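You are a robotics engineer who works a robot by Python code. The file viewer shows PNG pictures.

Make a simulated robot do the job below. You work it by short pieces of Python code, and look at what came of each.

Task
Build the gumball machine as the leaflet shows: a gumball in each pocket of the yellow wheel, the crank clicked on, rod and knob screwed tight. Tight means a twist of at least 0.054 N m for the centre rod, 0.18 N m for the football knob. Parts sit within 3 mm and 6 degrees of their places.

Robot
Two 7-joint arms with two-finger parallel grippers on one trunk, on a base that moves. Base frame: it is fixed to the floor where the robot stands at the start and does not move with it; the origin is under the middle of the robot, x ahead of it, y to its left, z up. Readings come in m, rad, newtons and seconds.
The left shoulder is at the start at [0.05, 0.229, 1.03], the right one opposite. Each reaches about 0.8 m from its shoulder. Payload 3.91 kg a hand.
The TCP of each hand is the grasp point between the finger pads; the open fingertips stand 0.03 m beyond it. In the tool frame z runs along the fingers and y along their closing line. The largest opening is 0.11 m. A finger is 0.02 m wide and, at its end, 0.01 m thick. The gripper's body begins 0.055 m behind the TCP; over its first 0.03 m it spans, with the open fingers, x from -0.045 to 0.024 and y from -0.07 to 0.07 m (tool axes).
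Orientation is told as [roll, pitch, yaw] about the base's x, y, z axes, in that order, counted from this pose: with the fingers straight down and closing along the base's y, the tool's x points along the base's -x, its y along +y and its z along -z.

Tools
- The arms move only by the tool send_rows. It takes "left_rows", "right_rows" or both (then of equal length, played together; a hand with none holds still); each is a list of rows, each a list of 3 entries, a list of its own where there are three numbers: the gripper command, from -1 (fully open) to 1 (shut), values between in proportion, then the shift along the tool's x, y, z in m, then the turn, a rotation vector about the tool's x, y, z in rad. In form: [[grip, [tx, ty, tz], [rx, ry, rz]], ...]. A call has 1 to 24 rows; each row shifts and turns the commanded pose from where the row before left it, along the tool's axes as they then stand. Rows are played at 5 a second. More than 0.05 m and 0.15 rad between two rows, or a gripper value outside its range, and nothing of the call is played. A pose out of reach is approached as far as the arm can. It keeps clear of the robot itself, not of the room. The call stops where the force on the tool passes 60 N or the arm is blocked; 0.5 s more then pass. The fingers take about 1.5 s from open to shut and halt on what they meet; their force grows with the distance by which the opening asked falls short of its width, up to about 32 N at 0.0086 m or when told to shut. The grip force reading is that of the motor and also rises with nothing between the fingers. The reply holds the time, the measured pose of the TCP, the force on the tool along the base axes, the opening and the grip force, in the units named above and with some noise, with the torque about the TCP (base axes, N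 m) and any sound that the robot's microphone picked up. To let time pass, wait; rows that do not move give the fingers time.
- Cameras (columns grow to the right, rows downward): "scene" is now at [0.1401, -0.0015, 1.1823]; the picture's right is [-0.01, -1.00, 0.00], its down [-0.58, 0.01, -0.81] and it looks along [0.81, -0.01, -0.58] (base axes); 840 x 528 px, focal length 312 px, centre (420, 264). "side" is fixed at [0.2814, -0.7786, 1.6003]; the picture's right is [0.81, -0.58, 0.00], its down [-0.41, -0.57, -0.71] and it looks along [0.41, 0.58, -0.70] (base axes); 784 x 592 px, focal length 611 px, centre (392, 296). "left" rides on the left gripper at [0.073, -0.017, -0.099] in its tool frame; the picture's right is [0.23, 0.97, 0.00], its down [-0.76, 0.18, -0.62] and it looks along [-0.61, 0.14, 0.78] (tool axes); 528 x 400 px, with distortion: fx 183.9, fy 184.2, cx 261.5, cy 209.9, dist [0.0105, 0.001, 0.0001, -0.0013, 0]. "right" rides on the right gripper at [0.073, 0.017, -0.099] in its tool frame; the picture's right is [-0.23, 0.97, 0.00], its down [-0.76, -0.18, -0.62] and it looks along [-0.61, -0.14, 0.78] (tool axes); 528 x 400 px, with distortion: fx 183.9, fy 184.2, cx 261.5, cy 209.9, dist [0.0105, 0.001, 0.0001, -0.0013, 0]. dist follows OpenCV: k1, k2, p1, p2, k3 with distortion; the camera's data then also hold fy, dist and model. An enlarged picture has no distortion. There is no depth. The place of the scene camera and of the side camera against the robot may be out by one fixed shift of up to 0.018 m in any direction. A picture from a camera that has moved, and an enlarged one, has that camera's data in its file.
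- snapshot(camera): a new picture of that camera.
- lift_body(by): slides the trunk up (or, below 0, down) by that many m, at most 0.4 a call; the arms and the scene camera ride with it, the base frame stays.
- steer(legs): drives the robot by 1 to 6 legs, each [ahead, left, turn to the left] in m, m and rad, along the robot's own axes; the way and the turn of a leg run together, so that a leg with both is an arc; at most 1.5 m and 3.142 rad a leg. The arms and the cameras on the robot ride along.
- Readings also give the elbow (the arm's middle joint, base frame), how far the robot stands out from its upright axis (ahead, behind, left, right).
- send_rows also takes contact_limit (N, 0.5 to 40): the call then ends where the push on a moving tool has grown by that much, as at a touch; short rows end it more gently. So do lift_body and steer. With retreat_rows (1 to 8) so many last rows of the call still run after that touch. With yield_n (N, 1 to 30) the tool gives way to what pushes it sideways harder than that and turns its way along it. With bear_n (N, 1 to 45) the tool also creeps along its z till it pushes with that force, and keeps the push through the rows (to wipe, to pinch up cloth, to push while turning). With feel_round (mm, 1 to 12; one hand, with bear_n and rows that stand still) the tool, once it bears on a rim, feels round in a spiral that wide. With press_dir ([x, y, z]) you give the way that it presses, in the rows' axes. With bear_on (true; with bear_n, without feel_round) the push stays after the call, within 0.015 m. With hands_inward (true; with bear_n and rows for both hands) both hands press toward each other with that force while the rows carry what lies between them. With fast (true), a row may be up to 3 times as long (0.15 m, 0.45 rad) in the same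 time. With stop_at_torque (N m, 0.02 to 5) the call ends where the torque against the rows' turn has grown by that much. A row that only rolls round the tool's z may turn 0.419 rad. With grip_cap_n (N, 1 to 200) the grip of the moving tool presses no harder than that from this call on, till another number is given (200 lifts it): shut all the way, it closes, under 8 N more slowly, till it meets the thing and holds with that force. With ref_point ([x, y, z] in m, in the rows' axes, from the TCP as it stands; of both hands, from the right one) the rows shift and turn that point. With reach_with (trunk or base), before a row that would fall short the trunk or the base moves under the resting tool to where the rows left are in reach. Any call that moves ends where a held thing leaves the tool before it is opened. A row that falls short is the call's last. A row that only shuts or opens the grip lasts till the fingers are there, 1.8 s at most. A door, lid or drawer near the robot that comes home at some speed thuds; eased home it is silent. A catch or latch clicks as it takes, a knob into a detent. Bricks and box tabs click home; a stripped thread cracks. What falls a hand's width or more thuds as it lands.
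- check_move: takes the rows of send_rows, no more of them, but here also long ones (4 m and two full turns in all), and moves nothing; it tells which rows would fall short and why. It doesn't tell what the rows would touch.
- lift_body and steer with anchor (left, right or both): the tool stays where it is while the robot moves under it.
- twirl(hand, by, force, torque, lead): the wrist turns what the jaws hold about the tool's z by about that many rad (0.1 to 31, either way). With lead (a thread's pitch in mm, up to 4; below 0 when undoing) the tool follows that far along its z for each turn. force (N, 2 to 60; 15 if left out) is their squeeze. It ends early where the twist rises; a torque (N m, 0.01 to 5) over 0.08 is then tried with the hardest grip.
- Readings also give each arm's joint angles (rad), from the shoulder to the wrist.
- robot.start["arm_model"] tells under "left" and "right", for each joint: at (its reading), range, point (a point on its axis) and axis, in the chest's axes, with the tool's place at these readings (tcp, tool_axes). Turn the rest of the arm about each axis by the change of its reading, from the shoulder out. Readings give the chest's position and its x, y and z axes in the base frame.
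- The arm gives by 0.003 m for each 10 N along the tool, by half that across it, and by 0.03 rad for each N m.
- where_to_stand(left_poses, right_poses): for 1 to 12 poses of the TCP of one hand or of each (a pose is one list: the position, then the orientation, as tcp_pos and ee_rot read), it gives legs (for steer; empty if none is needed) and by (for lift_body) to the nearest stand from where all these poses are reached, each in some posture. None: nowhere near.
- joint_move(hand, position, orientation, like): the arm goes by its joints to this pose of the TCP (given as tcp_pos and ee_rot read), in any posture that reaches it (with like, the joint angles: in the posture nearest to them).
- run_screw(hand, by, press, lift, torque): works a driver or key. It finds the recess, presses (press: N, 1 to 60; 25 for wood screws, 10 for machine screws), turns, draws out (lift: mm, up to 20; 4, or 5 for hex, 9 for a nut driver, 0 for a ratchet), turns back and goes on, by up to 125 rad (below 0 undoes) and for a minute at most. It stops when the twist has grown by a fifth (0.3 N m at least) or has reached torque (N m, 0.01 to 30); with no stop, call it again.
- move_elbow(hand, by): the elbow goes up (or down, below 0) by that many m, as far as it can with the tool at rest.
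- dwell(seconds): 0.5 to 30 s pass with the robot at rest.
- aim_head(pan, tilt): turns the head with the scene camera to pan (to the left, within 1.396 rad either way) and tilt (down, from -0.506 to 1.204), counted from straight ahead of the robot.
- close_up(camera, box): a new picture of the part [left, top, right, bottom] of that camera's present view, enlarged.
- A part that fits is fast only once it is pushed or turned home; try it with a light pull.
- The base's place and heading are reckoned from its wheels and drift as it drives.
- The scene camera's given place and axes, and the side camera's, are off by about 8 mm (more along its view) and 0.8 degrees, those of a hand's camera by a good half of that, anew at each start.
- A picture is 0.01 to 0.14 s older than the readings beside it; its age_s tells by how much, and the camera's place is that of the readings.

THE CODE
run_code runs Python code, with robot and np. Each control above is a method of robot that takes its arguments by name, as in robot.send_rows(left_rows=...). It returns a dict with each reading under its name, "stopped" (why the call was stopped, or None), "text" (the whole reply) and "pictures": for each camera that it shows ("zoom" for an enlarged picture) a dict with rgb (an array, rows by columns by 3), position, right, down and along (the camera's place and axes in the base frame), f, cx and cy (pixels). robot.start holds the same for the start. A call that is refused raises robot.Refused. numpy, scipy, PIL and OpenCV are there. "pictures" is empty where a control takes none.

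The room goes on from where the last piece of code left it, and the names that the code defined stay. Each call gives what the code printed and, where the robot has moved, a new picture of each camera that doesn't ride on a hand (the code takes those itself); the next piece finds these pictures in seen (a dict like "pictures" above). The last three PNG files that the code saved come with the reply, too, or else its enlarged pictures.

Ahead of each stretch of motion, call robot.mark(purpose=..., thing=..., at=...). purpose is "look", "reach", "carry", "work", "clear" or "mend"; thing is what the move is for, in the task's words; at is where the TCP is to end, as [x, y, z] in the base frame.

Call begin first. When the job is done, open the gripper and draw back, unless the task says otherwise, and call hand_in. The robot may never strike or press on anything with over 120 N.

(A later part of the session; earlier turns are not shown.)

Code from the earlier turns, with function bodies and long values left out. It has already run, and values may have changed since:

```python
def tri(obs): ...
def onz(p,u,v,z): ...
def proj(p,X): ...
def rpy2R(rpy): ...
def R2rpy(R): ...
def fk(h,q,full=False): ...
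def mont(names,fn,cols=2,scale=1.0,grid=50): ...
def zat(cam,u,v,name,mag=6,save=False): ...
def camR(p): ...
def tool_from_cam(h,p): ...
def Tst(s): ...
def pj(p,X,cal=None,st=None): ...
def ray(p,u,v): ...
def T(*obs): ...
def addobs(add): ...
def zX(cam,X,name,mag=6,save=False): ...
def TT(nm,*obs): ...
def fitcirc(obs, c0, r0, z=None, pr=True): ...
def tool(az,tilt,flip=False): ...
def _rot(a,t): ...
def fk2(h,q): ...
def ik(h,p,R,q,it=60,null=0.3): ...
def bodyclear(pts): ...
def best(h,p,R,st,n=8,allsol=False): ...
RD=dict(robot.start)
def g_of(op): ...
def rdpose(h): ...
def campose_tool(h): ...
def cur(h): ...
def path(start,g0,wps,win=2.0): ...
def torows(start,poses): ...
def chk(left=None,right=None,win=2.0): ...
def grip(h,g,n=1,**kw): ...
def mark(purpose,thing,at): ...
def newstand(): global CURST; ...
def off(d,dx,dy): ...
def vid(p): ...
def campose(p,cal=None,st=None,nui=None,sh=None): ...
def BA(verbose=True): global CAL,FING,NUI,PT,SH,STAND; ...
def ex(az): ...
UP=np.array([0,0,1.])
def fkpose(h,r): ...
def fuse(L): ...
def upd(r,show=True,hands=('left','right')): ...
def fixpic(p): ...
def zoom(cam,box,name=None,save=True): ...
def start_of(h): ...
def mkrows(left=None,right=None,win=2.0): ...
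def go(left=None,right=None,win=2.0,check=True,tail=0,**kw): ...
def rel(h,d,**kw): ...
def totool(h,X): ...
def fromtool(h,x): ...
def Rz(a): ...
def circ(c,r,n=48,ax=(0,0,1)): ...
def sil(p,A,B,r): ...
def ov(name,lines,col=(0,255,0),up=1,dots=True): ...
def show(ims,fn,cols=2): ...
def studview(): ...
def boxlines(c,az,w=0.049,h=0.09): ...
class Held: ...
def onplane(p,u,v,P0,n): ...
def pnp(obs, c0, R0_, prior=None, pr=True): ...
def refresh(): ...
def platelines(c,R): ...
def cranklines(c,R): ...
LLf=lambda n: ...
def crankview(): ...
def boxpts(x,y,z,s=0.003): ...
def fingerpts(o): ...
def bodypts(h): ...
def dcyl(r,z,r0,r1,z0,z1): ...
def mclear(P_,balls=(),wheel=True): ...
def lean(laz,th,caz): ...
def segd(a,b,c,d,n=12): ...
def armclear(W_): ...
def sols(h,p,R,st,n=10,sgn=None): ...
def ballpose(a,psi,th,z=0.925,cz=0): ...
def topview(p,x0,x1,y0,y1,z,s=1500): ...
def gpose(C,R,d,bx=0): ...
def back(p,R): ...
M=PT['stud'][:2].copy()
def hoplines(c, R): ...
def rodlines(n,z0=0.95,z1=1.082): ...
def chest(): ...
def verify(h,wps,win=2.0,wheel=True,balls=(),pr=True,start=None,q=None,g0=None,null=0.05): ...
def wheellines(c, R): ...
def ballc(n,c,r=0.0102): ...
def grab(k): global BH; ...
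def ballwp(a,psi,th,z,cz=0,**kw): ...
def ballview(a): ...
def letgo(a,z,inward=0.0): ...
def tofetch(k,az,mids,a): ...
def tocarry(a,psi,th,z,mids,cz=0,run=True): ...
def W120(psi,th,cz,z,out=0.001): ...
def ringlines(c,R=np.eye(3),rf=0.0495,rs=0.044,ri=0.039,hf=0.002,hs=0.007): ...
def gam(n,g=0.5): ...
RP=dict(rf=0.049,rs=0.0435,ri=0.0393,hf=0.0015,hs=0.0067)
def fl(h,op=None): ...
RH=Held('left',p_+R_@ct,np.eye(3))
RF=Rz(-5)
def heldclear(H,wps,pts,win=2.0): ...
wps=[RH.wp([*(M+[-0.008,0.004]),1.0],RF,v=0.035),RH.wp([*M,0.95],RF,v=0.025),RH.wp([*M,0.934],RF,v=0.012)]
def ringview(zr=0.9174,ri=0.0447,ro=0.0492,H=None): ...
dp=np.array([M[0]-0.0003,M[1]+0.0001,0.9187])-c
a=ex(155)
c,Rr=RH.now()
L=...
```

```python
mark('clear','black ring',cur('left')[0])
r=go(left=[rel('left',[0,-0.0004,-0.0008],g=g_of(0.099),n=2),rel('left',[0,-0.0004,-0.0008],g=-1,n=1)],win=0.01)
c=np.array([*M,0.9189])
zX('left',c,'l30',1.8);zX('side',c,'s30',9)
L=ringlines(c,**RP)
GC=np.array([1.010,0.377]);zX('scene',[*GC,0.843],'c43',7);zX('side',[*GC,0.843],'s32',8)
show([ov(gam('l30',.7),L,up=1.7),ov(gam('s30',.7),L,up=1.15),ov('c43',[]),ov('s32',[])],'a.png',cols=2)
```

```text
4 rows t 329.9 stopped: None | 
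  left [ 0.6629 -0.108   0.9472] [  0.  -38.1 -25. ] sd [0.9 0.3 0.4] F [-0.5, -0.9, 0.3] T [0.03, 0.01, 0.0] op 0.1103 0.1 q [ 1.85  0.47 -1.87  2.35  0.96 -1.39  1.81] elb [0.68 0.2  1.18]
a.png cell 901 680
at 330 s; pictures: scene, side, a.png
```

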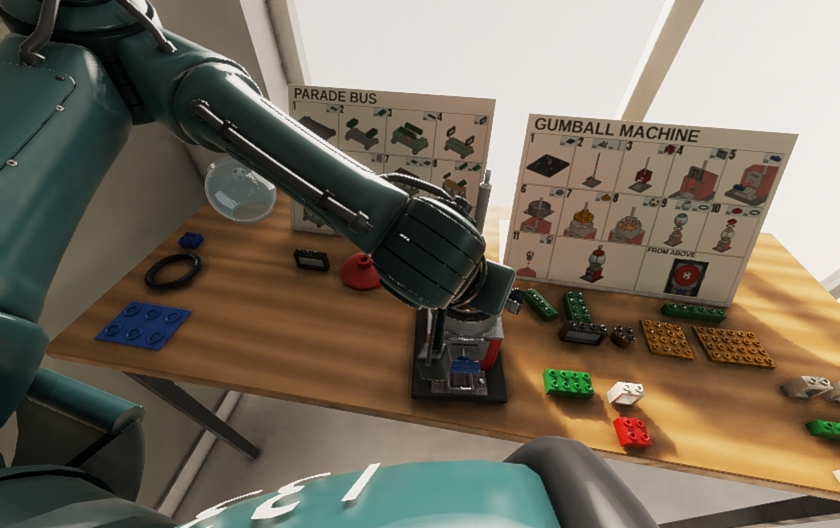

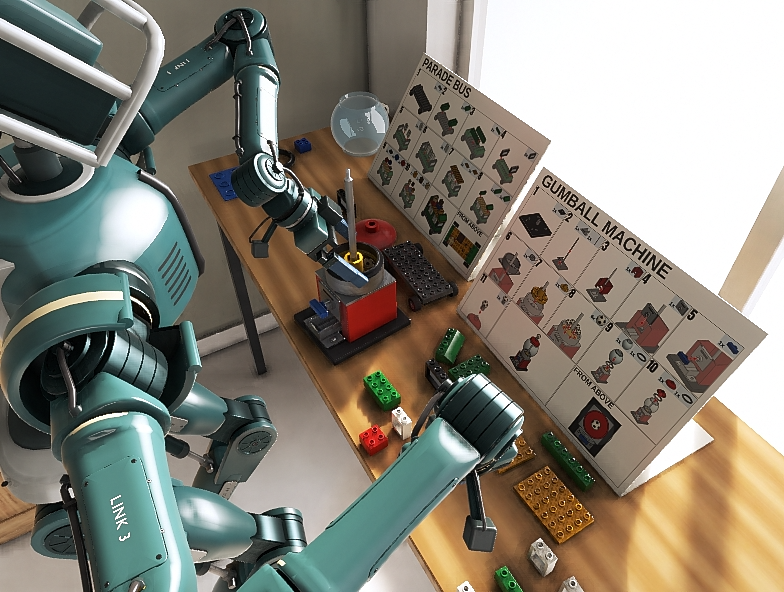

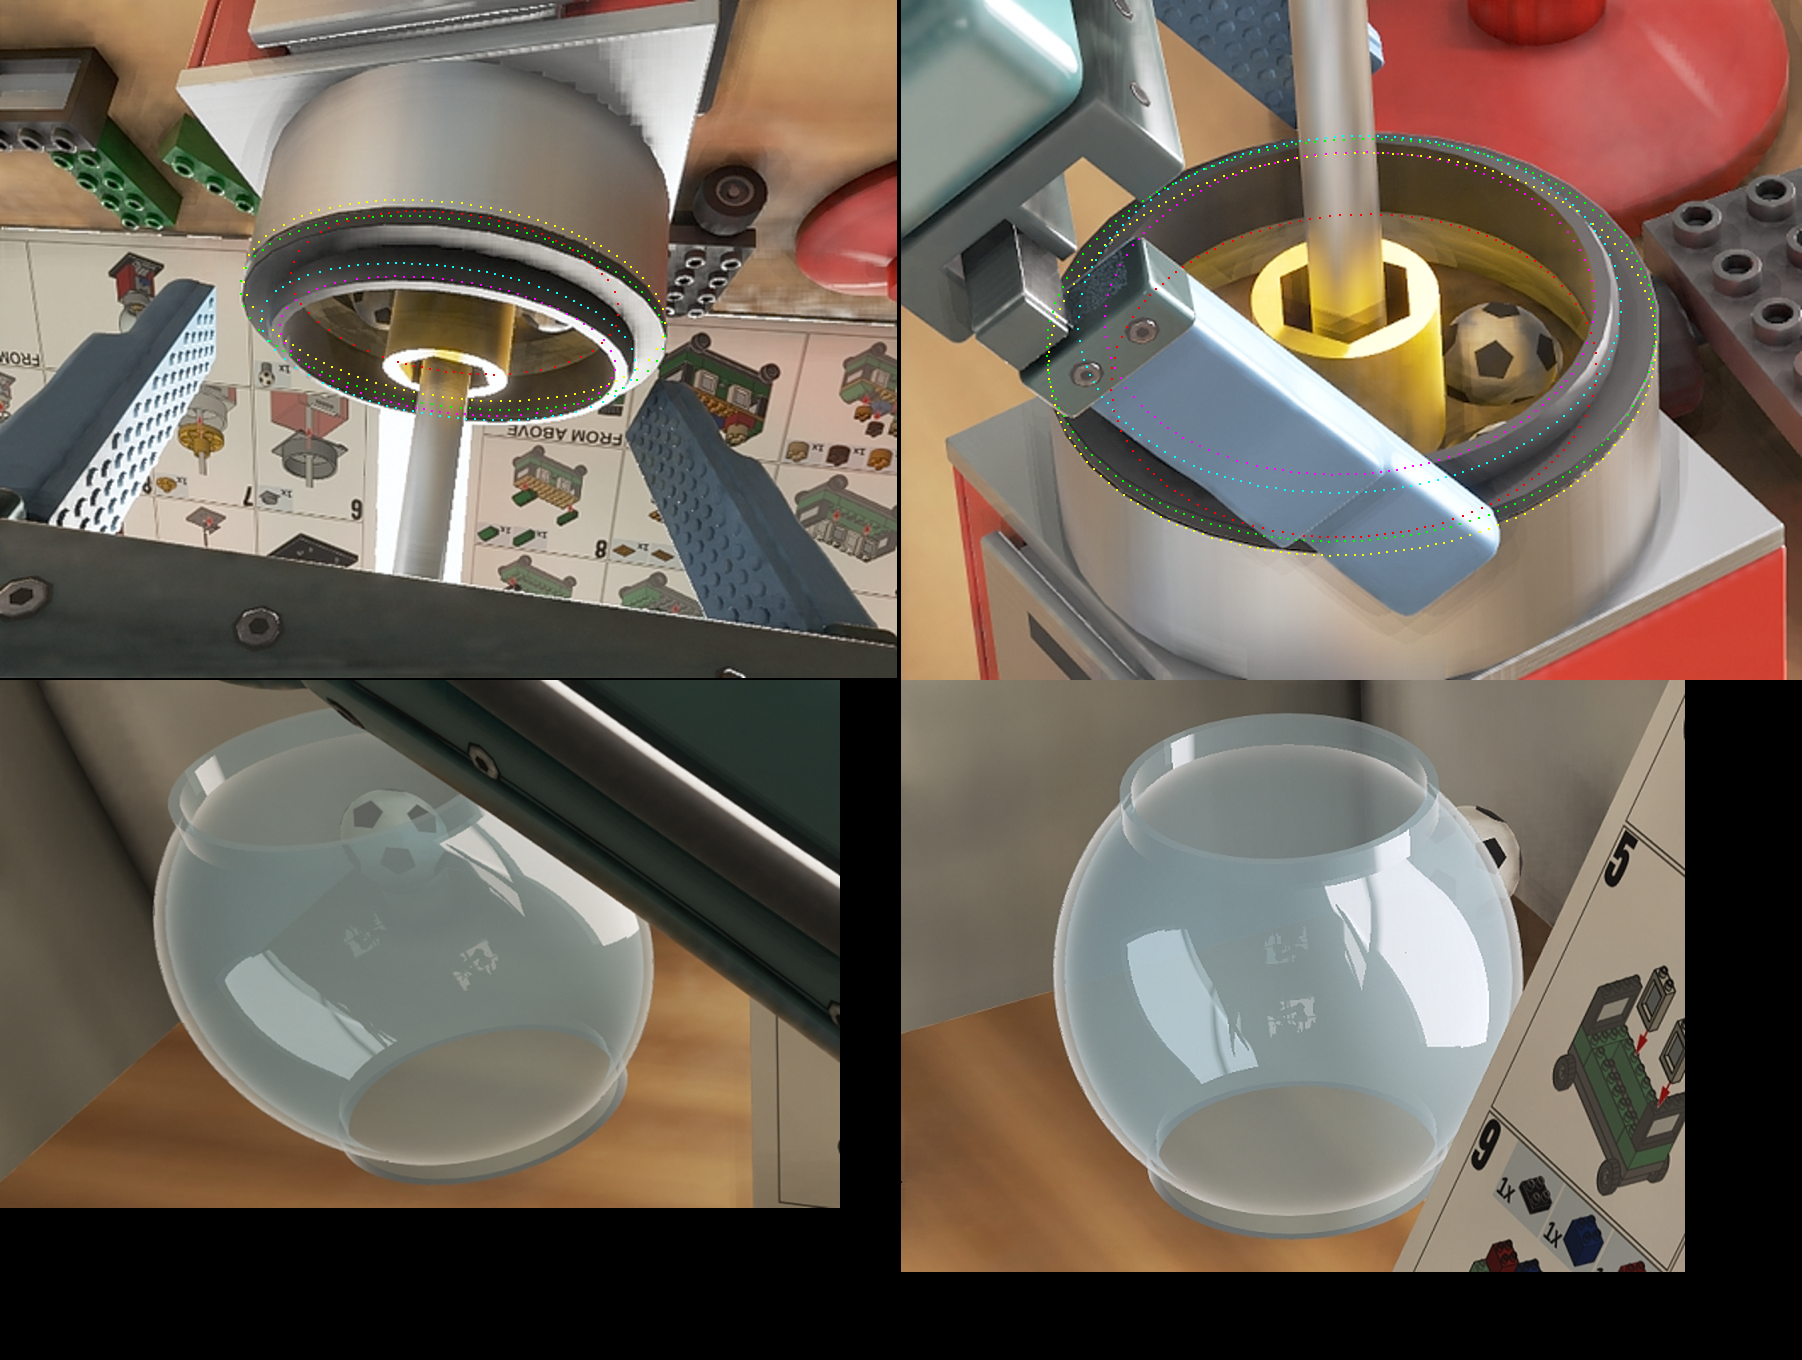

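```python
o1=lambda L:[(u-901,v-680) for u,v in L];o2=lambda L:[(u-840,v-592) for u,v in L]
ct_,rt_=fitcirc([('s32',o1([(1120,790),(1285,713),(1438,782),(1180,731),(1390,735)])),('c38',o2([(1050,760),(1245,671),(1336,712),(1120,699),(1300,680)]))],[*GC,0.906],0.0475)
cb_,rb_=fitcirc([('s32',o1([(1290,1239),(1149,1175),(1200,1224),(1380,1226)])),('c38',o2([(1280,1084),(1444,1000),(1200,1056),(1380,1062)]))],[*GC,0.78],0.0475)
def globelines(c,R=np.eye(3),H=0.125,ro=0.0475,ri=0.0445,hn=0.009,rm=0.0675):
    # c: centre of the bottom face
    c=np.array(c,float);z=R[:,2]
    return [(circ(c,ro,ax=z),(0,255,0)),(circ(c,ri,ax=z),(255,0,255)),(circ(c+z*H,ro,ax=z),(0,255,0)),(circ(c+z*H,ri,ax=z),(255,0,255)),(circ(c+z*(H-hn),ro,ax=z),(255,255,0)),(circ(c+z*H/2,rm,ax=z),(0,255,255))]
GC=(ct_[:2]+cb_[:2])/2
L=globelines([*GC,0.78],H=ct_[2]-0.78,ro=rt_,ri=rt_-0.003)
show([ov('s32',L,up=1.2),ov('c38',L,up=1.15)],'a.png',cols=2)
```

```text
circle c [1.0086 0.3781 0.9044] dia 0.0946 res [-0.5  0.8  0.4  0.8 -0.8  0.2  0.9  0.1 -1.4 -0.5]
circle c [1.011  0.3796 0.7787] dia 0.0958 res [ 0.1  0.2  1.   0.7 -1.  -0.4  0.  -0.5]
a.png cell 965 710
at 330 s; pictures: a.png
```

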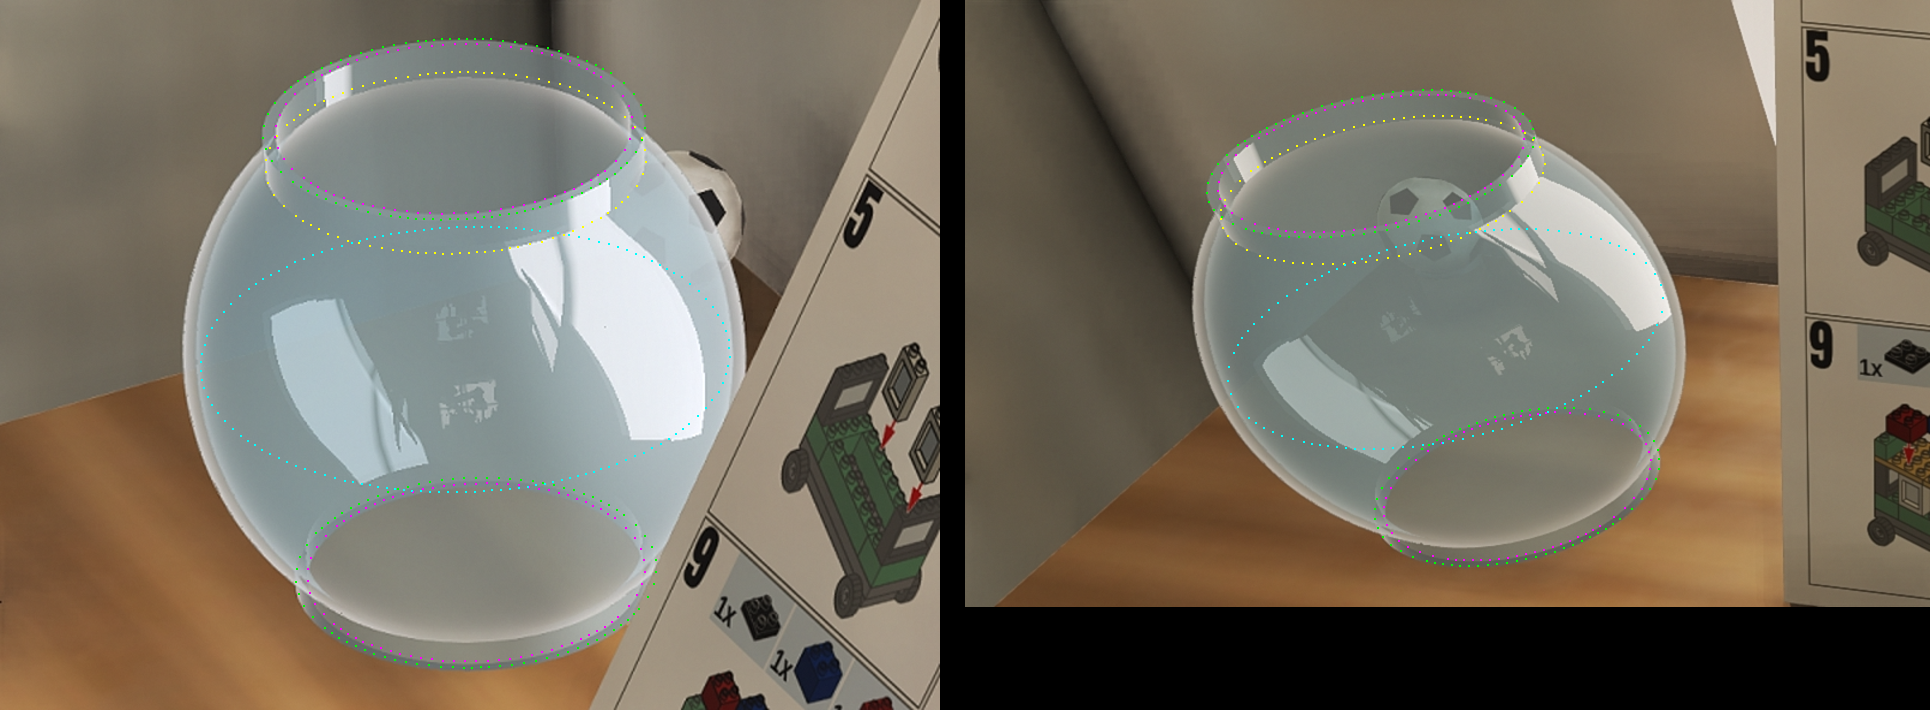

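```python
GC=np.array([1.0095,0.3785]);GH=0.1245;GT=0.78+GH
def gtcp(Ctop,R,tl):
    # lowest finger corner 7.3 mm under the neck's top, 2 mm short of the axis
    a=R[:,2].copy();a[2]=0;a/=np.linalg.norm(a)
    return np.array(Ctop)-UP*0.0073-a*0.002-R@np.array([0.01,0,0.03])
s=cur('left')
for az0,az1,tl in [(0,-40,25),(10,-40,20),(0,-40,15),(-10,-50,20),(10,-30,25),(0,-60,20)]:
    R0_=tool(az0,tl);R1_=tool(az1,tl);pg=gtcp([*GC,GT],R0_,tl)
    w1=[dict(p=s[0]+[-0.008,0.004,0.04],R=s[1],v=0.025),dict(p=[0.655,-0.10,1.12],R=tool(-20,25)),dict(p=[0.68,-0.06,1.165],R=tool(-15,22)),dict(p=[0.80,0.15,1.10],R=tool((az0-15)/2,tl)),dict(p=pg+[-0.03,-0.01,0.07],R=R0_),dict(p=pg+[0,0,0.03],R=R0_,v=0.02)]
    w2=[dict(p=pg,R=R0_),dict(p=pg+[0,0,0.03],R=R0_),dict(p=pg+[-0.14,-0.03,0.15],R=R0_),dict(p=[0.76,0.10,1.265],R=tool((az0+az1)/2,tl)),dict(p=gtcp([*M,1.125+GH],R1_,tl),R=R1_),dict(p=gtcp([*M,0.9207+GH],R1_,tl),R=R1_)]
    print(az0,az1,tl,pg);o,q,e=verify('left',w1);o,q,e=verify('left',w2,start=e[:2],q=q,g0=-1);print(o[:,1].round(2))
```

```text
0 -40 25 [1.0039 0.3785 0.9286]
left 24 rows: ikerr 0.0 margin 0.15(row 1) arm 76(row 0) body 16(row 0) fing 8.6(row 0) bodyz 0.970 elbow ymax 0.41 zmin 1.12 q [ 1.64  0.98 -1.64  0.67  1.63 -1.16 -0.06]
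left 26 rows: ikerr 0.0 margin 0.10(row 14) arm 112(row 25) body 27(row 25) fing 49.0(row 23) bodyz 0.990 elbow ymax 0.43 zmin 1.12 q [ 2.01  0.58 -1.56  2.12  1.63 -1.4   1.13]
[0.64 0.68 0.81 0.74 0.65 0.55 0.45 0.38 0.31 0.25 0.2  0.16 0.12 0.1  0.1  0.12 0.16 0.19 0.23 0.27 0.33 0.41 0.48 0.47 0.41 0.39]
10 -40 20 [1.0067 0.378  0.9288]
left 24 rows: ikerr 0.0 margin 0.15(row 1) arm 76(row 0) body 16(row 0) fing 8.7(row 0) bodyz 0.970 elbow ymax 0.40 zmin 1.13 q [ 1.65  0.85 -1.65  0.47  1.6  -1.26  0.05]
left 27 rows: ikerr 0.0 margin 0.03(row 14) arm 109(row 26) body 25(row 26) fing 49.0(row 25) bodyz 0.994 elbow ymax 0.41 zmin 1.12 q [ 2.03  0.55 -1.58  2.04  1.72 -1.43  1.07]
[0.44 0.48 0.68 0.65 0.57 0.48 0.38 0.3  0.24 0.19 0.14 0.1  0.07 0.04 0.03 0.05 0.08 0.12 0.15 0.19 0.23 0.3  0.38 0.45 0.52 0.49 0.47]
0 -40 15 [1.0094 0.3785 0.9288]
left 25 rows: ikerr 12.5 margin 0.02(row 23) arm 76(row 0) body 16(row 0) fing 8.3(row 0) bodyz 0.970 elbow ymax 0.39 zmin 1.12 q [ 1.63  0.67 -1.66  0.09  1.72 -1.37 -0.34]
left 27 rows: ikerr 1548.7 margin 0.01(row 3) arm -36(row 2) body 24(row 26) fing 49.0(row 24) bodyz 0.998 elbow ymax 0.43 zmin 0.83 q [ 2.08 -0.39 -1.53  0.04  1.3  -1.54 -2.58]
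[0.01 0.02 0.01 0.01 0.01 0.01 0.01 0.01 0.01 0.01 0.01 0.01 0.01 0.01 0.01 0.01 0.01 0.01 0.01 0.01 0.01 0.01 0.01 0.01 0.01 0.01 0.01]
-10 -50 20 [1.0067 0.379  0.9288]
left 24 rows: ikerr 0.0 margin 0.13(row 23) arm 76(row 0) body 16(row 0) fing 8.7(row 0) bodyz 0.970 elbow ymax 0.40 zmin 1.12 q [ 1.63  0.73 -1.59  0.16  1.72 -1.31 -0.51]
left 27 rows: ikerr 0.0 margin 0.06(row 14) arm 109(row 26) body 25(row 26) fing 49.0(row 25) bodyz 0.994 elbow ymax 0.42 zmin 1.12 q [ 2.    0.58 -1.55  2.04  1.74 -1.4   0.87]
[0.17 0.28 0.56 0.65 0.58 0.49 0.41 0.33 0.27 0.22 0.17 0.13 0.1  0.07 0.06 0.08 0.11 0.14 0.18 0.21 0.26 0.32 0.4  0.47 0.54 0.49 0.47]
10 -30 25 [1.004  0.3775 0.9286]
left 24 rows: ikerr 0.0 margin 0.15(row 1) arm 76(row 0) body 16(row 0) fing 8.6(row 0) bodyz 0.970 elbow ymax 0.40 zmin 1.12 q [ 1.66  0.98 -1.67  0.73  1.55 -1.16  0.18]
left 26 rows: ikerr 0.0 margin 0.06(row 14) arm 112(row 25) body 27(row 25) fing 49.0(row 23) bodyz 0.990 elbow ymax 0.42 zmin 1.12 q [ 2.05  0.53 -1.59  2.11  1.62 -1.44  1.33]
[0.69 0.73 0.81 0.72 0.63 0.52 0.43 0.34 0.28 0.22 0.17 0.12 0.09 0.06 0.06 0.09 0.12 0.16 0.19 0.23 0.3  0.37 0.44 0.48 0.42 0.4 ]
0 -60 20 [1.0066 0.3785 0.9288]
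left 24 rows: ikerr 0.0 margin 0.15(row 1) arm 76(row 0) body 16(row 0) fing 8.7(row 0) bodyz 0.970 elbow ymax 0.40 zmin 1.12 q [ 1.64  0.83 -1.62  0.4   1.66 -1.27 -0.19]
left 27 rows: ikerr 0.0 margin 0.06(row 14) arm 109(row 26) body 25(row 26) fing 49.0(row 25) bodyz 0.994 elbow ymax 0.42 zmin 1.12 q [ 1.96  0.6  -1.52  2.03  1.76 -1.39  0.66]
[0.37 0.42 0.64 0.66 0.58 0.49 0.4  0.33 0.27 0.21 0.17 0.13 0.1  0.07 0.06 0.08 0.11 0.15 0.18 0.22 0.26 0.33 0.41 0.48 0.55 0.5  0.48]
at 330 s; pictures: none, as the robot has not moved
```

```python
az0,az1,tl=0,-40,28
R0_=tool(az0,tl);R1_=tool(az1,tl);pg=gtcp([*GC,GT],R0_,tl);print(pg)
s=cur('left')
w1=[dict(p=s[0]+[-0.006,0.003,0.04],R=s[1],v=0.025),dict(p=[0.655,-0.10,1.11],R=tool(-20,30)),dict(p=[0.675,-0.075,1.16],R=tool(-15,28)),dict(p=[0.82,0.17,1.08],R=tool(-7,tl)),dict(p=pg+[-0.035,-0.012,0.07],R=R0_),dict(p=pg+[-0.003,0,0.03],R=R0_,v=0.02)]
o,q,e=verify('left',w1);print(o[:,1].round(2),o[:,4].round(0))
assert o[:,4].min()>5 and o[3:,4].min()>15
mark('reach','glass globe',pg)
r=go(left=w1,grip_cap_n=22)
zX('left',[*GC,GT-0.01],'l34',1.5);zX('side',[*GC,GT],'s33',9);zX('scene',[*GC,GT],'c44',8)
GP=dict(H=GH,ro=0.0474,ri=0.0445,hn=0.008,rm=0.072)
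L=globelines([*GC,0.78],**GP)+fl('left')
show([ov('l34',L,up=1.7),ov('s33',L,up=1.15),ov('c44',L,up=1.07)],'a.png',cols=2)
```

```text
[1.0022 0.3785 0.9284]
left 24 rows: ikerr 0.0 margin 0.15(row 1) arm 76(row 0) body 15(row 0) fing 8.6(row 0) bodyz 0.970 elbow ymax 0.41 zmin 1.12 q [ 1.65  1.06 -1.66  0.81  1.61 -1.09  0.  ]
[0.16 0.15 0.17 0.22 0.31 0.41 0.38 0.36 0.37 0.38 0.4  0.42 0.45 0.49 0.53 0.59 0.64 0.7  0.75 0.81 0.85 0.88 0.81 0.78] [  9.  26.  48.  46.  43.  32.  18.  20.  49.  81. 118. 156. 194. 231. 269. 306. 338. 372. 407. 438. 456. 464. 469. 471.]
24 rows t 335.2 stopped: None | 
  left [0.9997 0.3787 0.9597] [  0.5 -28.   -0.5] sd [0.5 0.2 0.7] F [0.2, -0.5, -0.7] T [0.01, 0.02, -0.02] op 0.1103 0.0 q [ 1.68  1.05 -1.71  0.81  1.64 -1.08 -0.  ] elb [0.61 0.36 1.12]
a.png cell 901 680
at 335 s; pictures: scene, side, a.png
```

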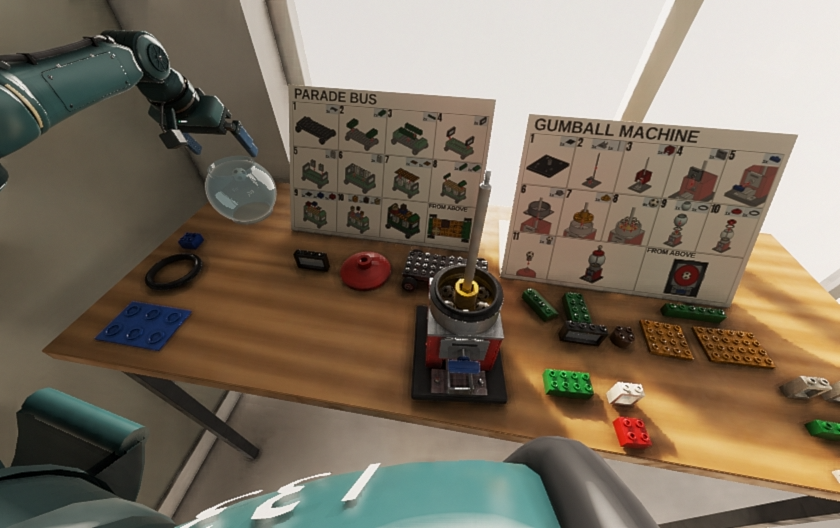

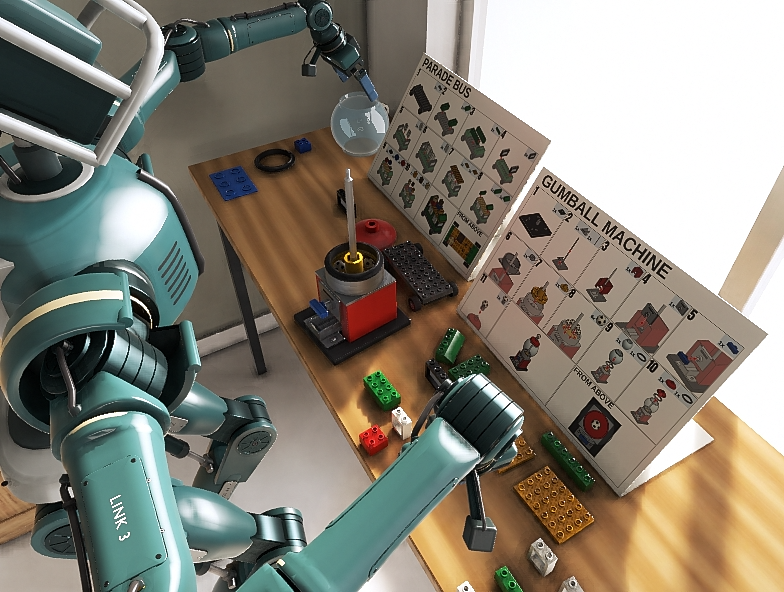

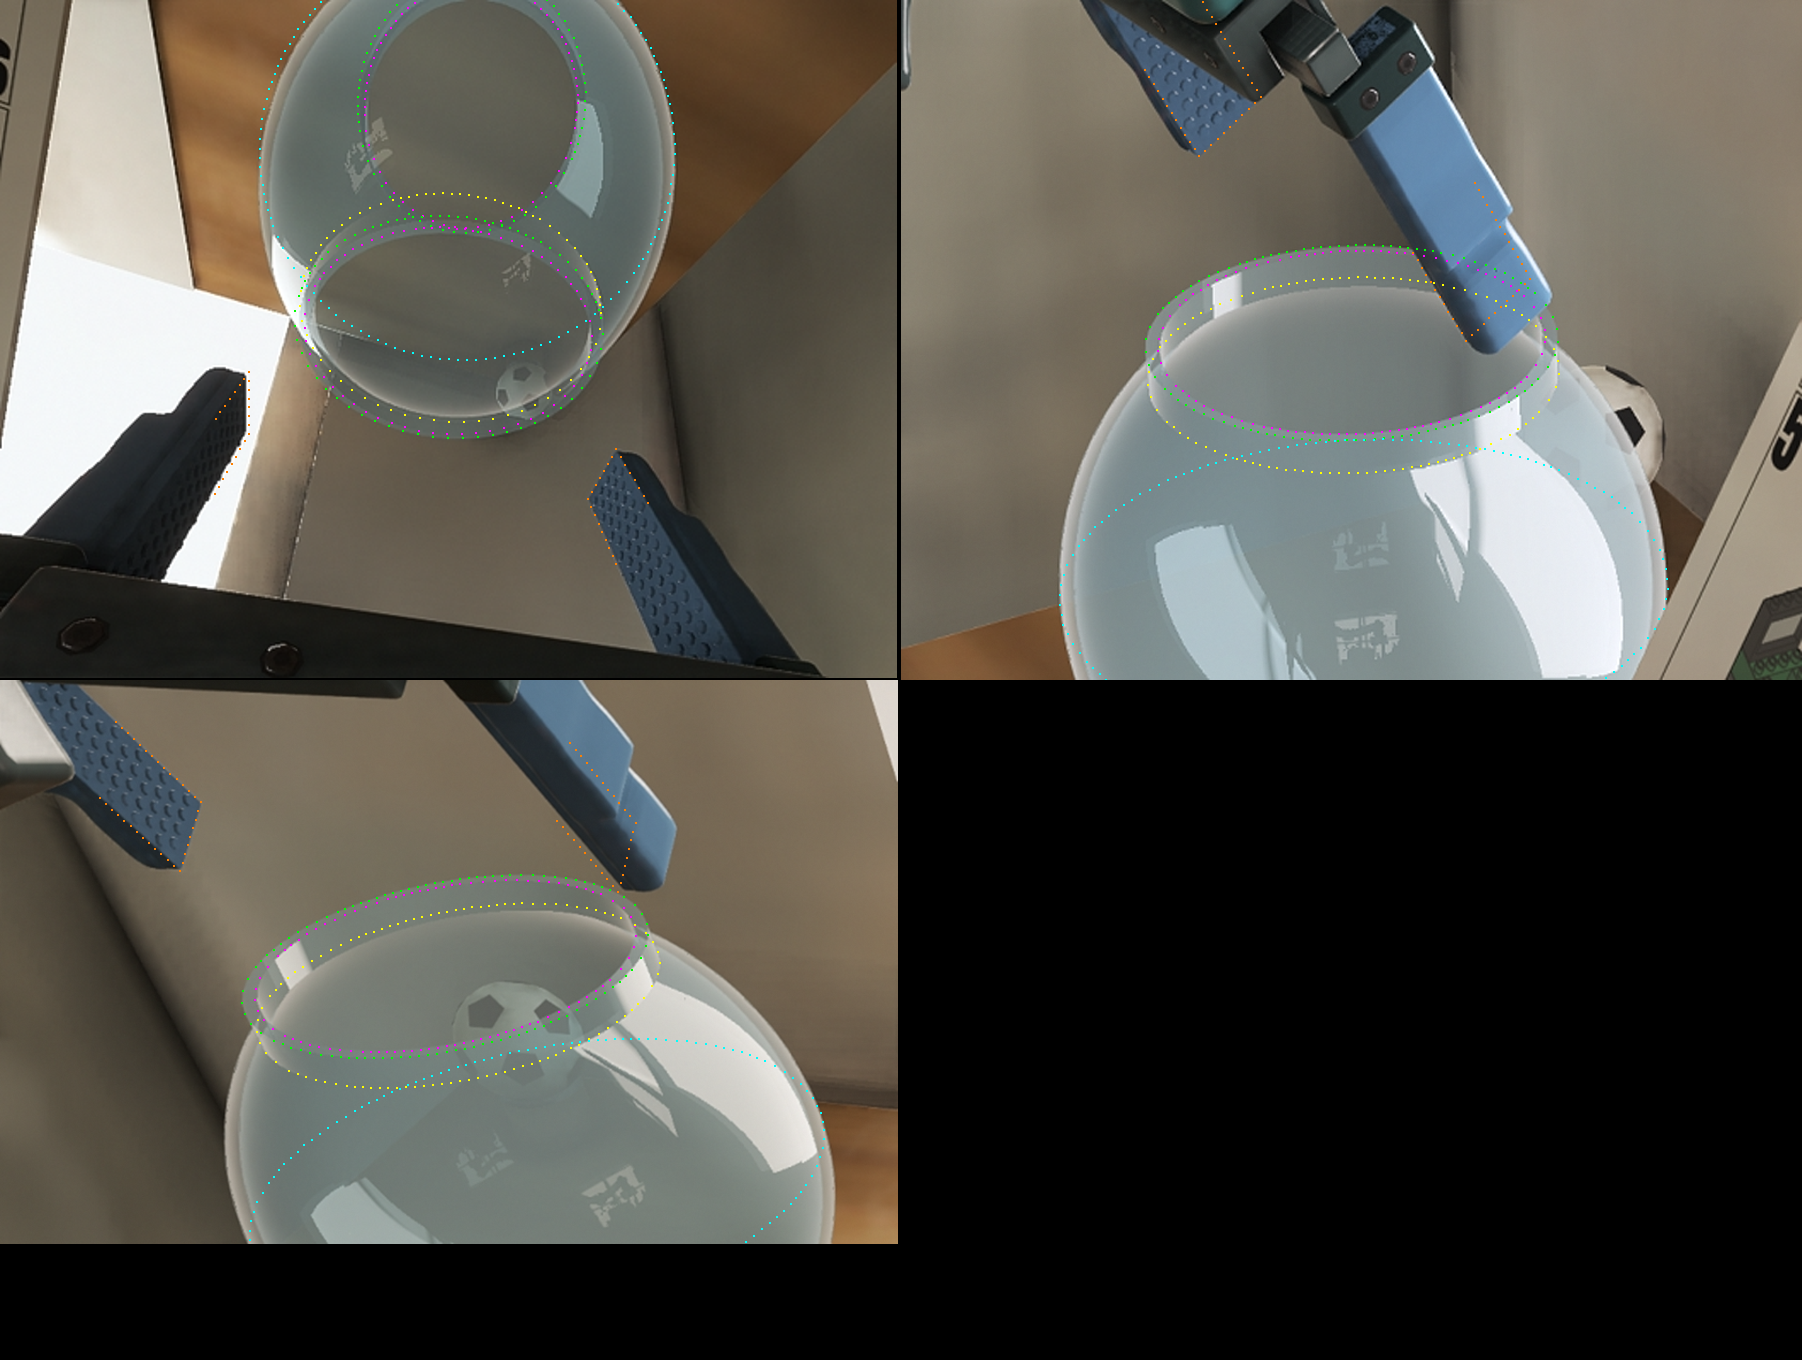

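```python
def corr(h,p_des,R_des,**kw):
    s=start_of(h);p_,R_=cur(h)
    return dict(p=s[0]+(np.array(p_des)-p_),R=R_des@R_.T@s[1],**kw)
tgt=pg+[0.0003,0,0.0005]
r=go(left=[corr('left',tgt+[0,0,0.012],R0_,v=0.01),corr('left',tgt,R0_,v=0.005)],win=1,contact_limit=4)
p_,R_=cur('left');print('low corners',[(p_+R_@np.array([0.01,s_*0.055,0.03])).round(4) for s_ in(1,-1)])
zX('left',[*GC,GT-0.005],'l35',1.7);zX('side',[*GC,GT],'s34',12);zX('scene',[*GC,GT],'c45',10)
L=globelines([*GC,0.78],**GP)+fl('left')
show([ov('l35',L,up=1.7),ov('s34',L,up=1.15),ov('c45',L,up=1.07)],'a.png',cols=2)
```

```text
6 rows t 337.0 stopped: None | 
  left [1.0026 0.377  0.9287] [ -0.1 -28.1   0.4] sd [0.4 0.6 0.6] F [-0.9, -0.7, -0.7] T [0.03, 0.0, 0.04] op 0.1103 0.0 q [ 1.6   1.04 -1.7   0.79  1.65 -1.02  0.  ] elb [0.61 0.35 1.12]
low corners [array([1.0075, 0.432 , 0.8974]), array([1.0082, 0.322 , 0.8976])]
a.png cell 901 680
at 337 s; pictures: scene, side, a.png
```

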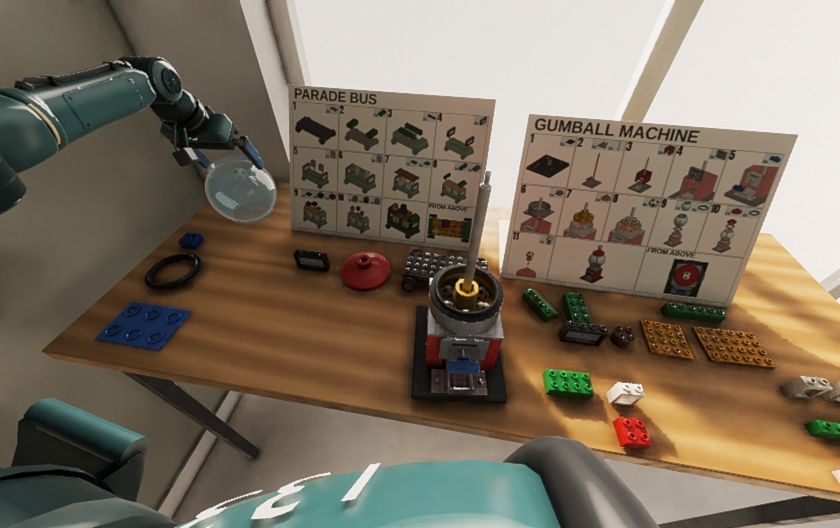

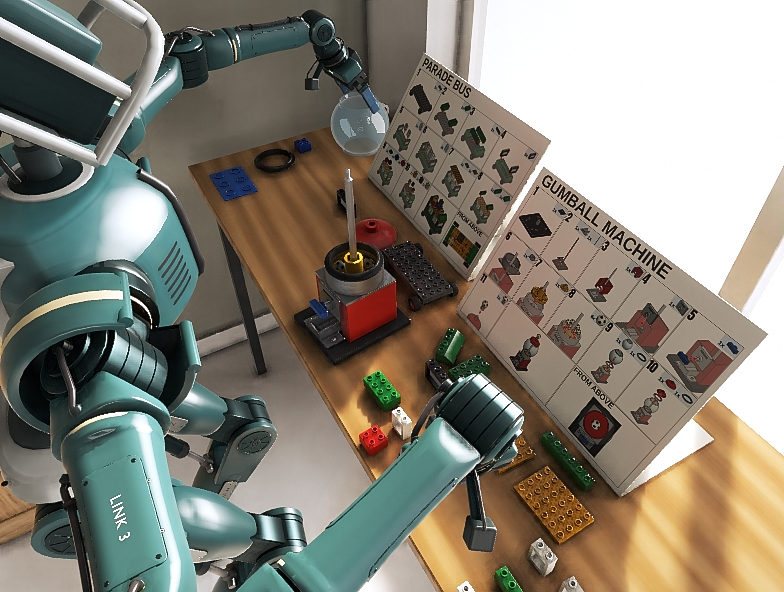

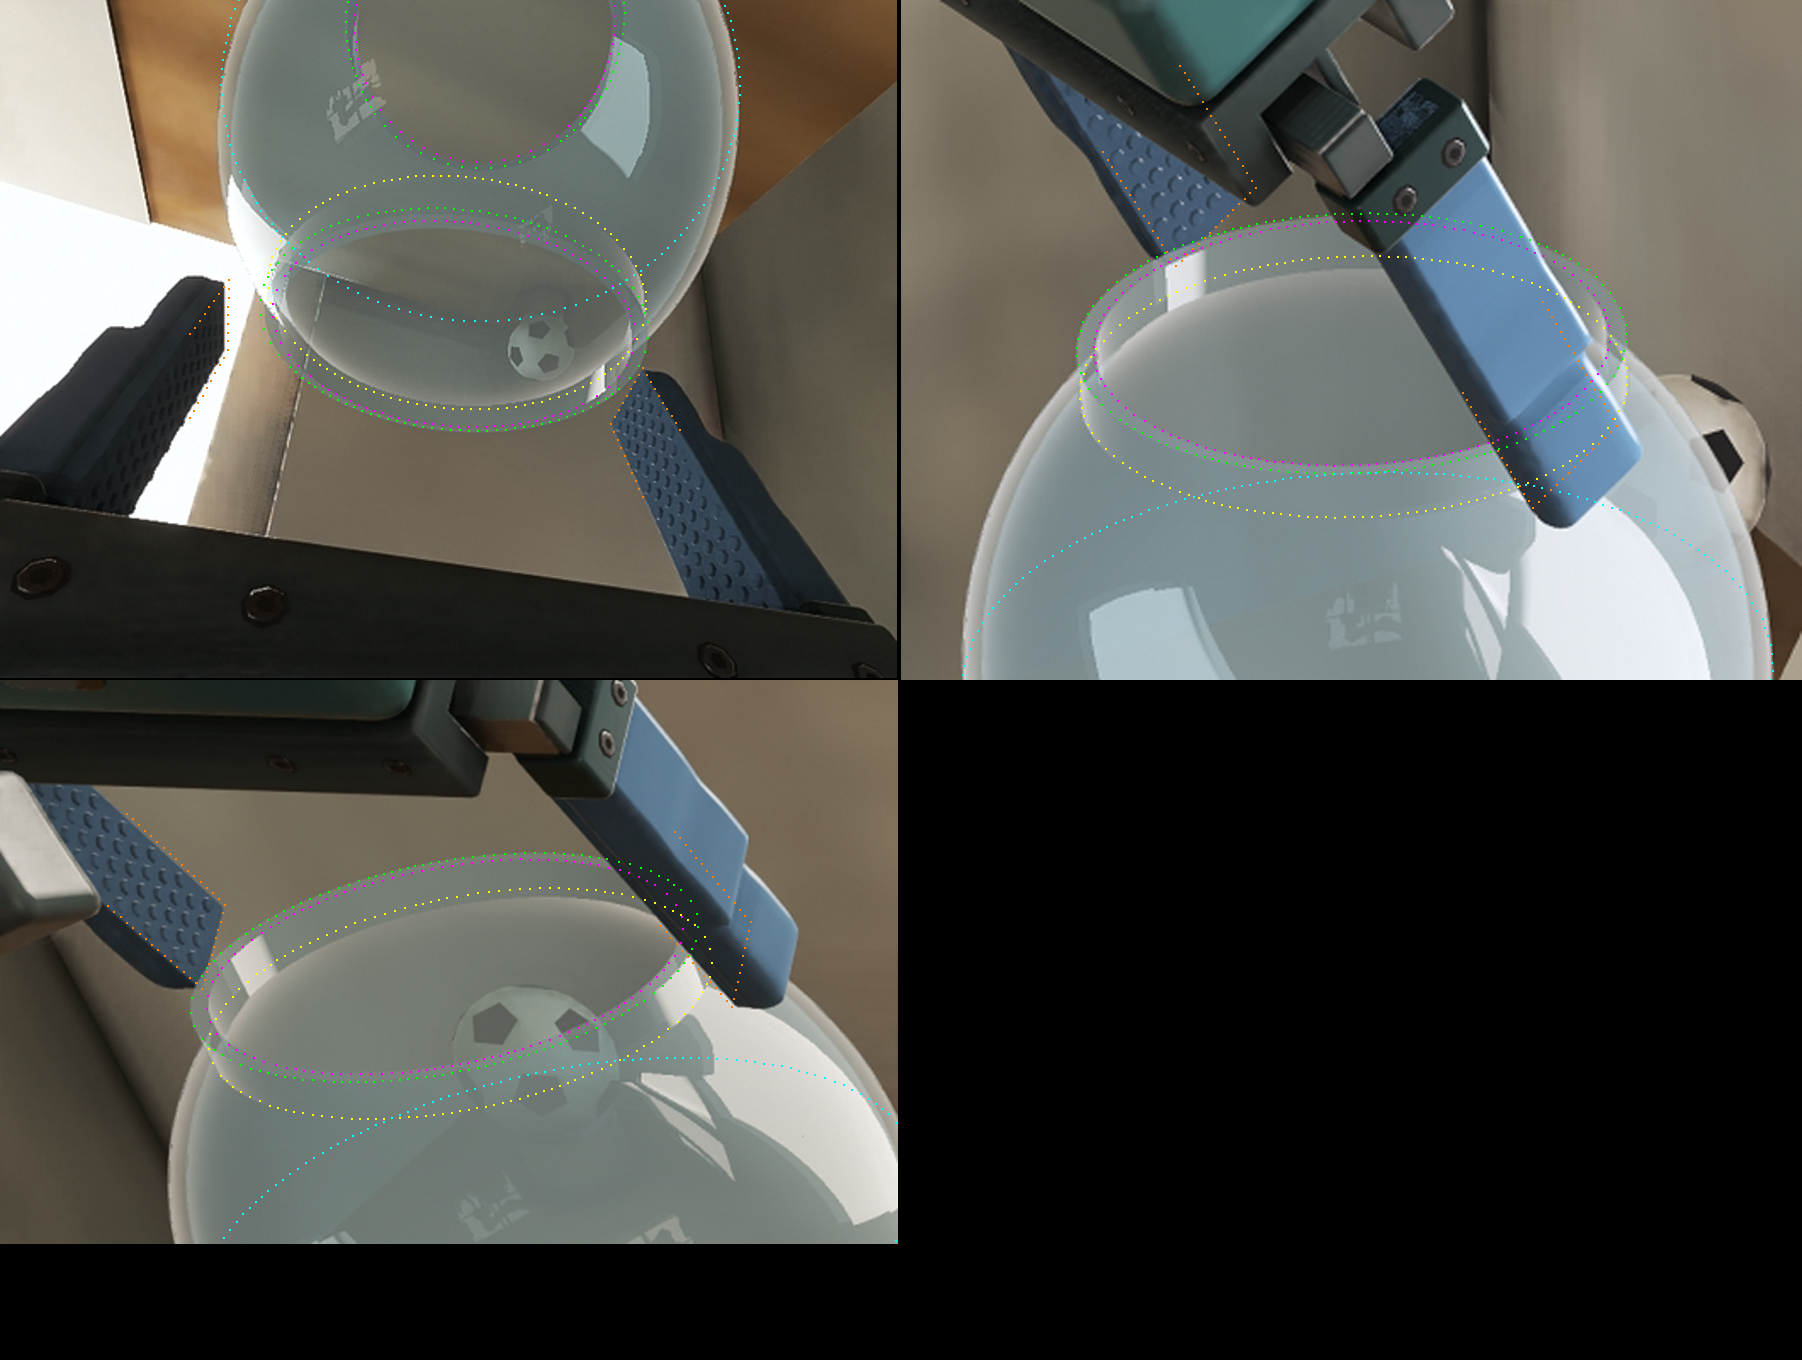

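```python
r=go(left=[rel('left',[-0.0005,0.0014,-0.0003],g=g_of(0.101),n=1)],win=0.01)
r=grip('left',1,n=1,grip_cap_n=22)
p_,R_=cur('left');ct=R_.T@(np.array([*GC,GT])-p_);print(ct*1000);ct[1]=0
GHd=Held('left',p_+R_@ct-UP*GH,np.eye(3))
if 0.088<RD['left_opening']<0.097:
    mark('carry','glass globe',gtcp([*M,0.9207+GH],R1_,tl))
    r=go(left=[rel('left',[0,0,0.006],v=0.004),rel('left',[-0.002,0,0.02],v=0.008)],win=1,tail=2)
c,Rr=GHd.now()
zX('left',c+UP*0.11,'l35',1.5);zX('side',c+UP*0.062,'s34',8);zX('scene',c+UP*0.062,'c45',6.5)
L=globelines(c,Rr,**GP)+fl('left')
show([ov('l35',L,up=1.7),ov('s34',L,up=1.15),ov('c45',L,up=1.07)],'a.png',cols=2)
```

```text
2 rows t 338.1 stopped: None | 
  left [1.0019 0.3782 0.9273] [ -0.1 -28.    0.3] sd [0.6 0.1 0.8] F [0.3, 0.1, -1.2] T [0.02, 0.02, -0.02] op 0.1009 0.1 q [ 1.6   1.04 -1.7   0.78  1.66 -1.02 -0.  ] elb [0.61 0.36 1.11]
t 338.9 stopped: None | left_mean force: [-0.03, 0.24, -0.11] | right_mean force: [0.17, -0.06, -0.04]
  left [1.002  0.3781 0.9279] [ -0.1 -28.1   0.3] sd [0.6 0.3 1. ] F [0.4, 0.8, 1.1] T [0.02, -0.01, -0.01] op 0.0938 21.6 q [ 1.6   1.04 -1.7   0.78  1.66 -1.02 -0.  ] elb [0.61 0.36 1.11]
[ 4.4005  0.4247 24.1926]
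7 rows t 340.4 stopped: None | left_mean force: [-0.43, -0.07, -1.74] | right_mean force: [-0.29, -0.38, 0.15]
  left [1.0002 0.3786 0.9493] [ -0.1 -28.    0.3] sd [0.4 0.2 0.4] F [0.1, 0.7, -1.9] T [0.05, 0.03, -0.04] op 0.0938 20.9 q [ 1.64  1.05 -1.68  0.8   1.63 -1.07  0.  ] elb [0.61 0.36 1.12]
a.png cell 901 680
at 340 s; pictures: scene, side, a.png
```

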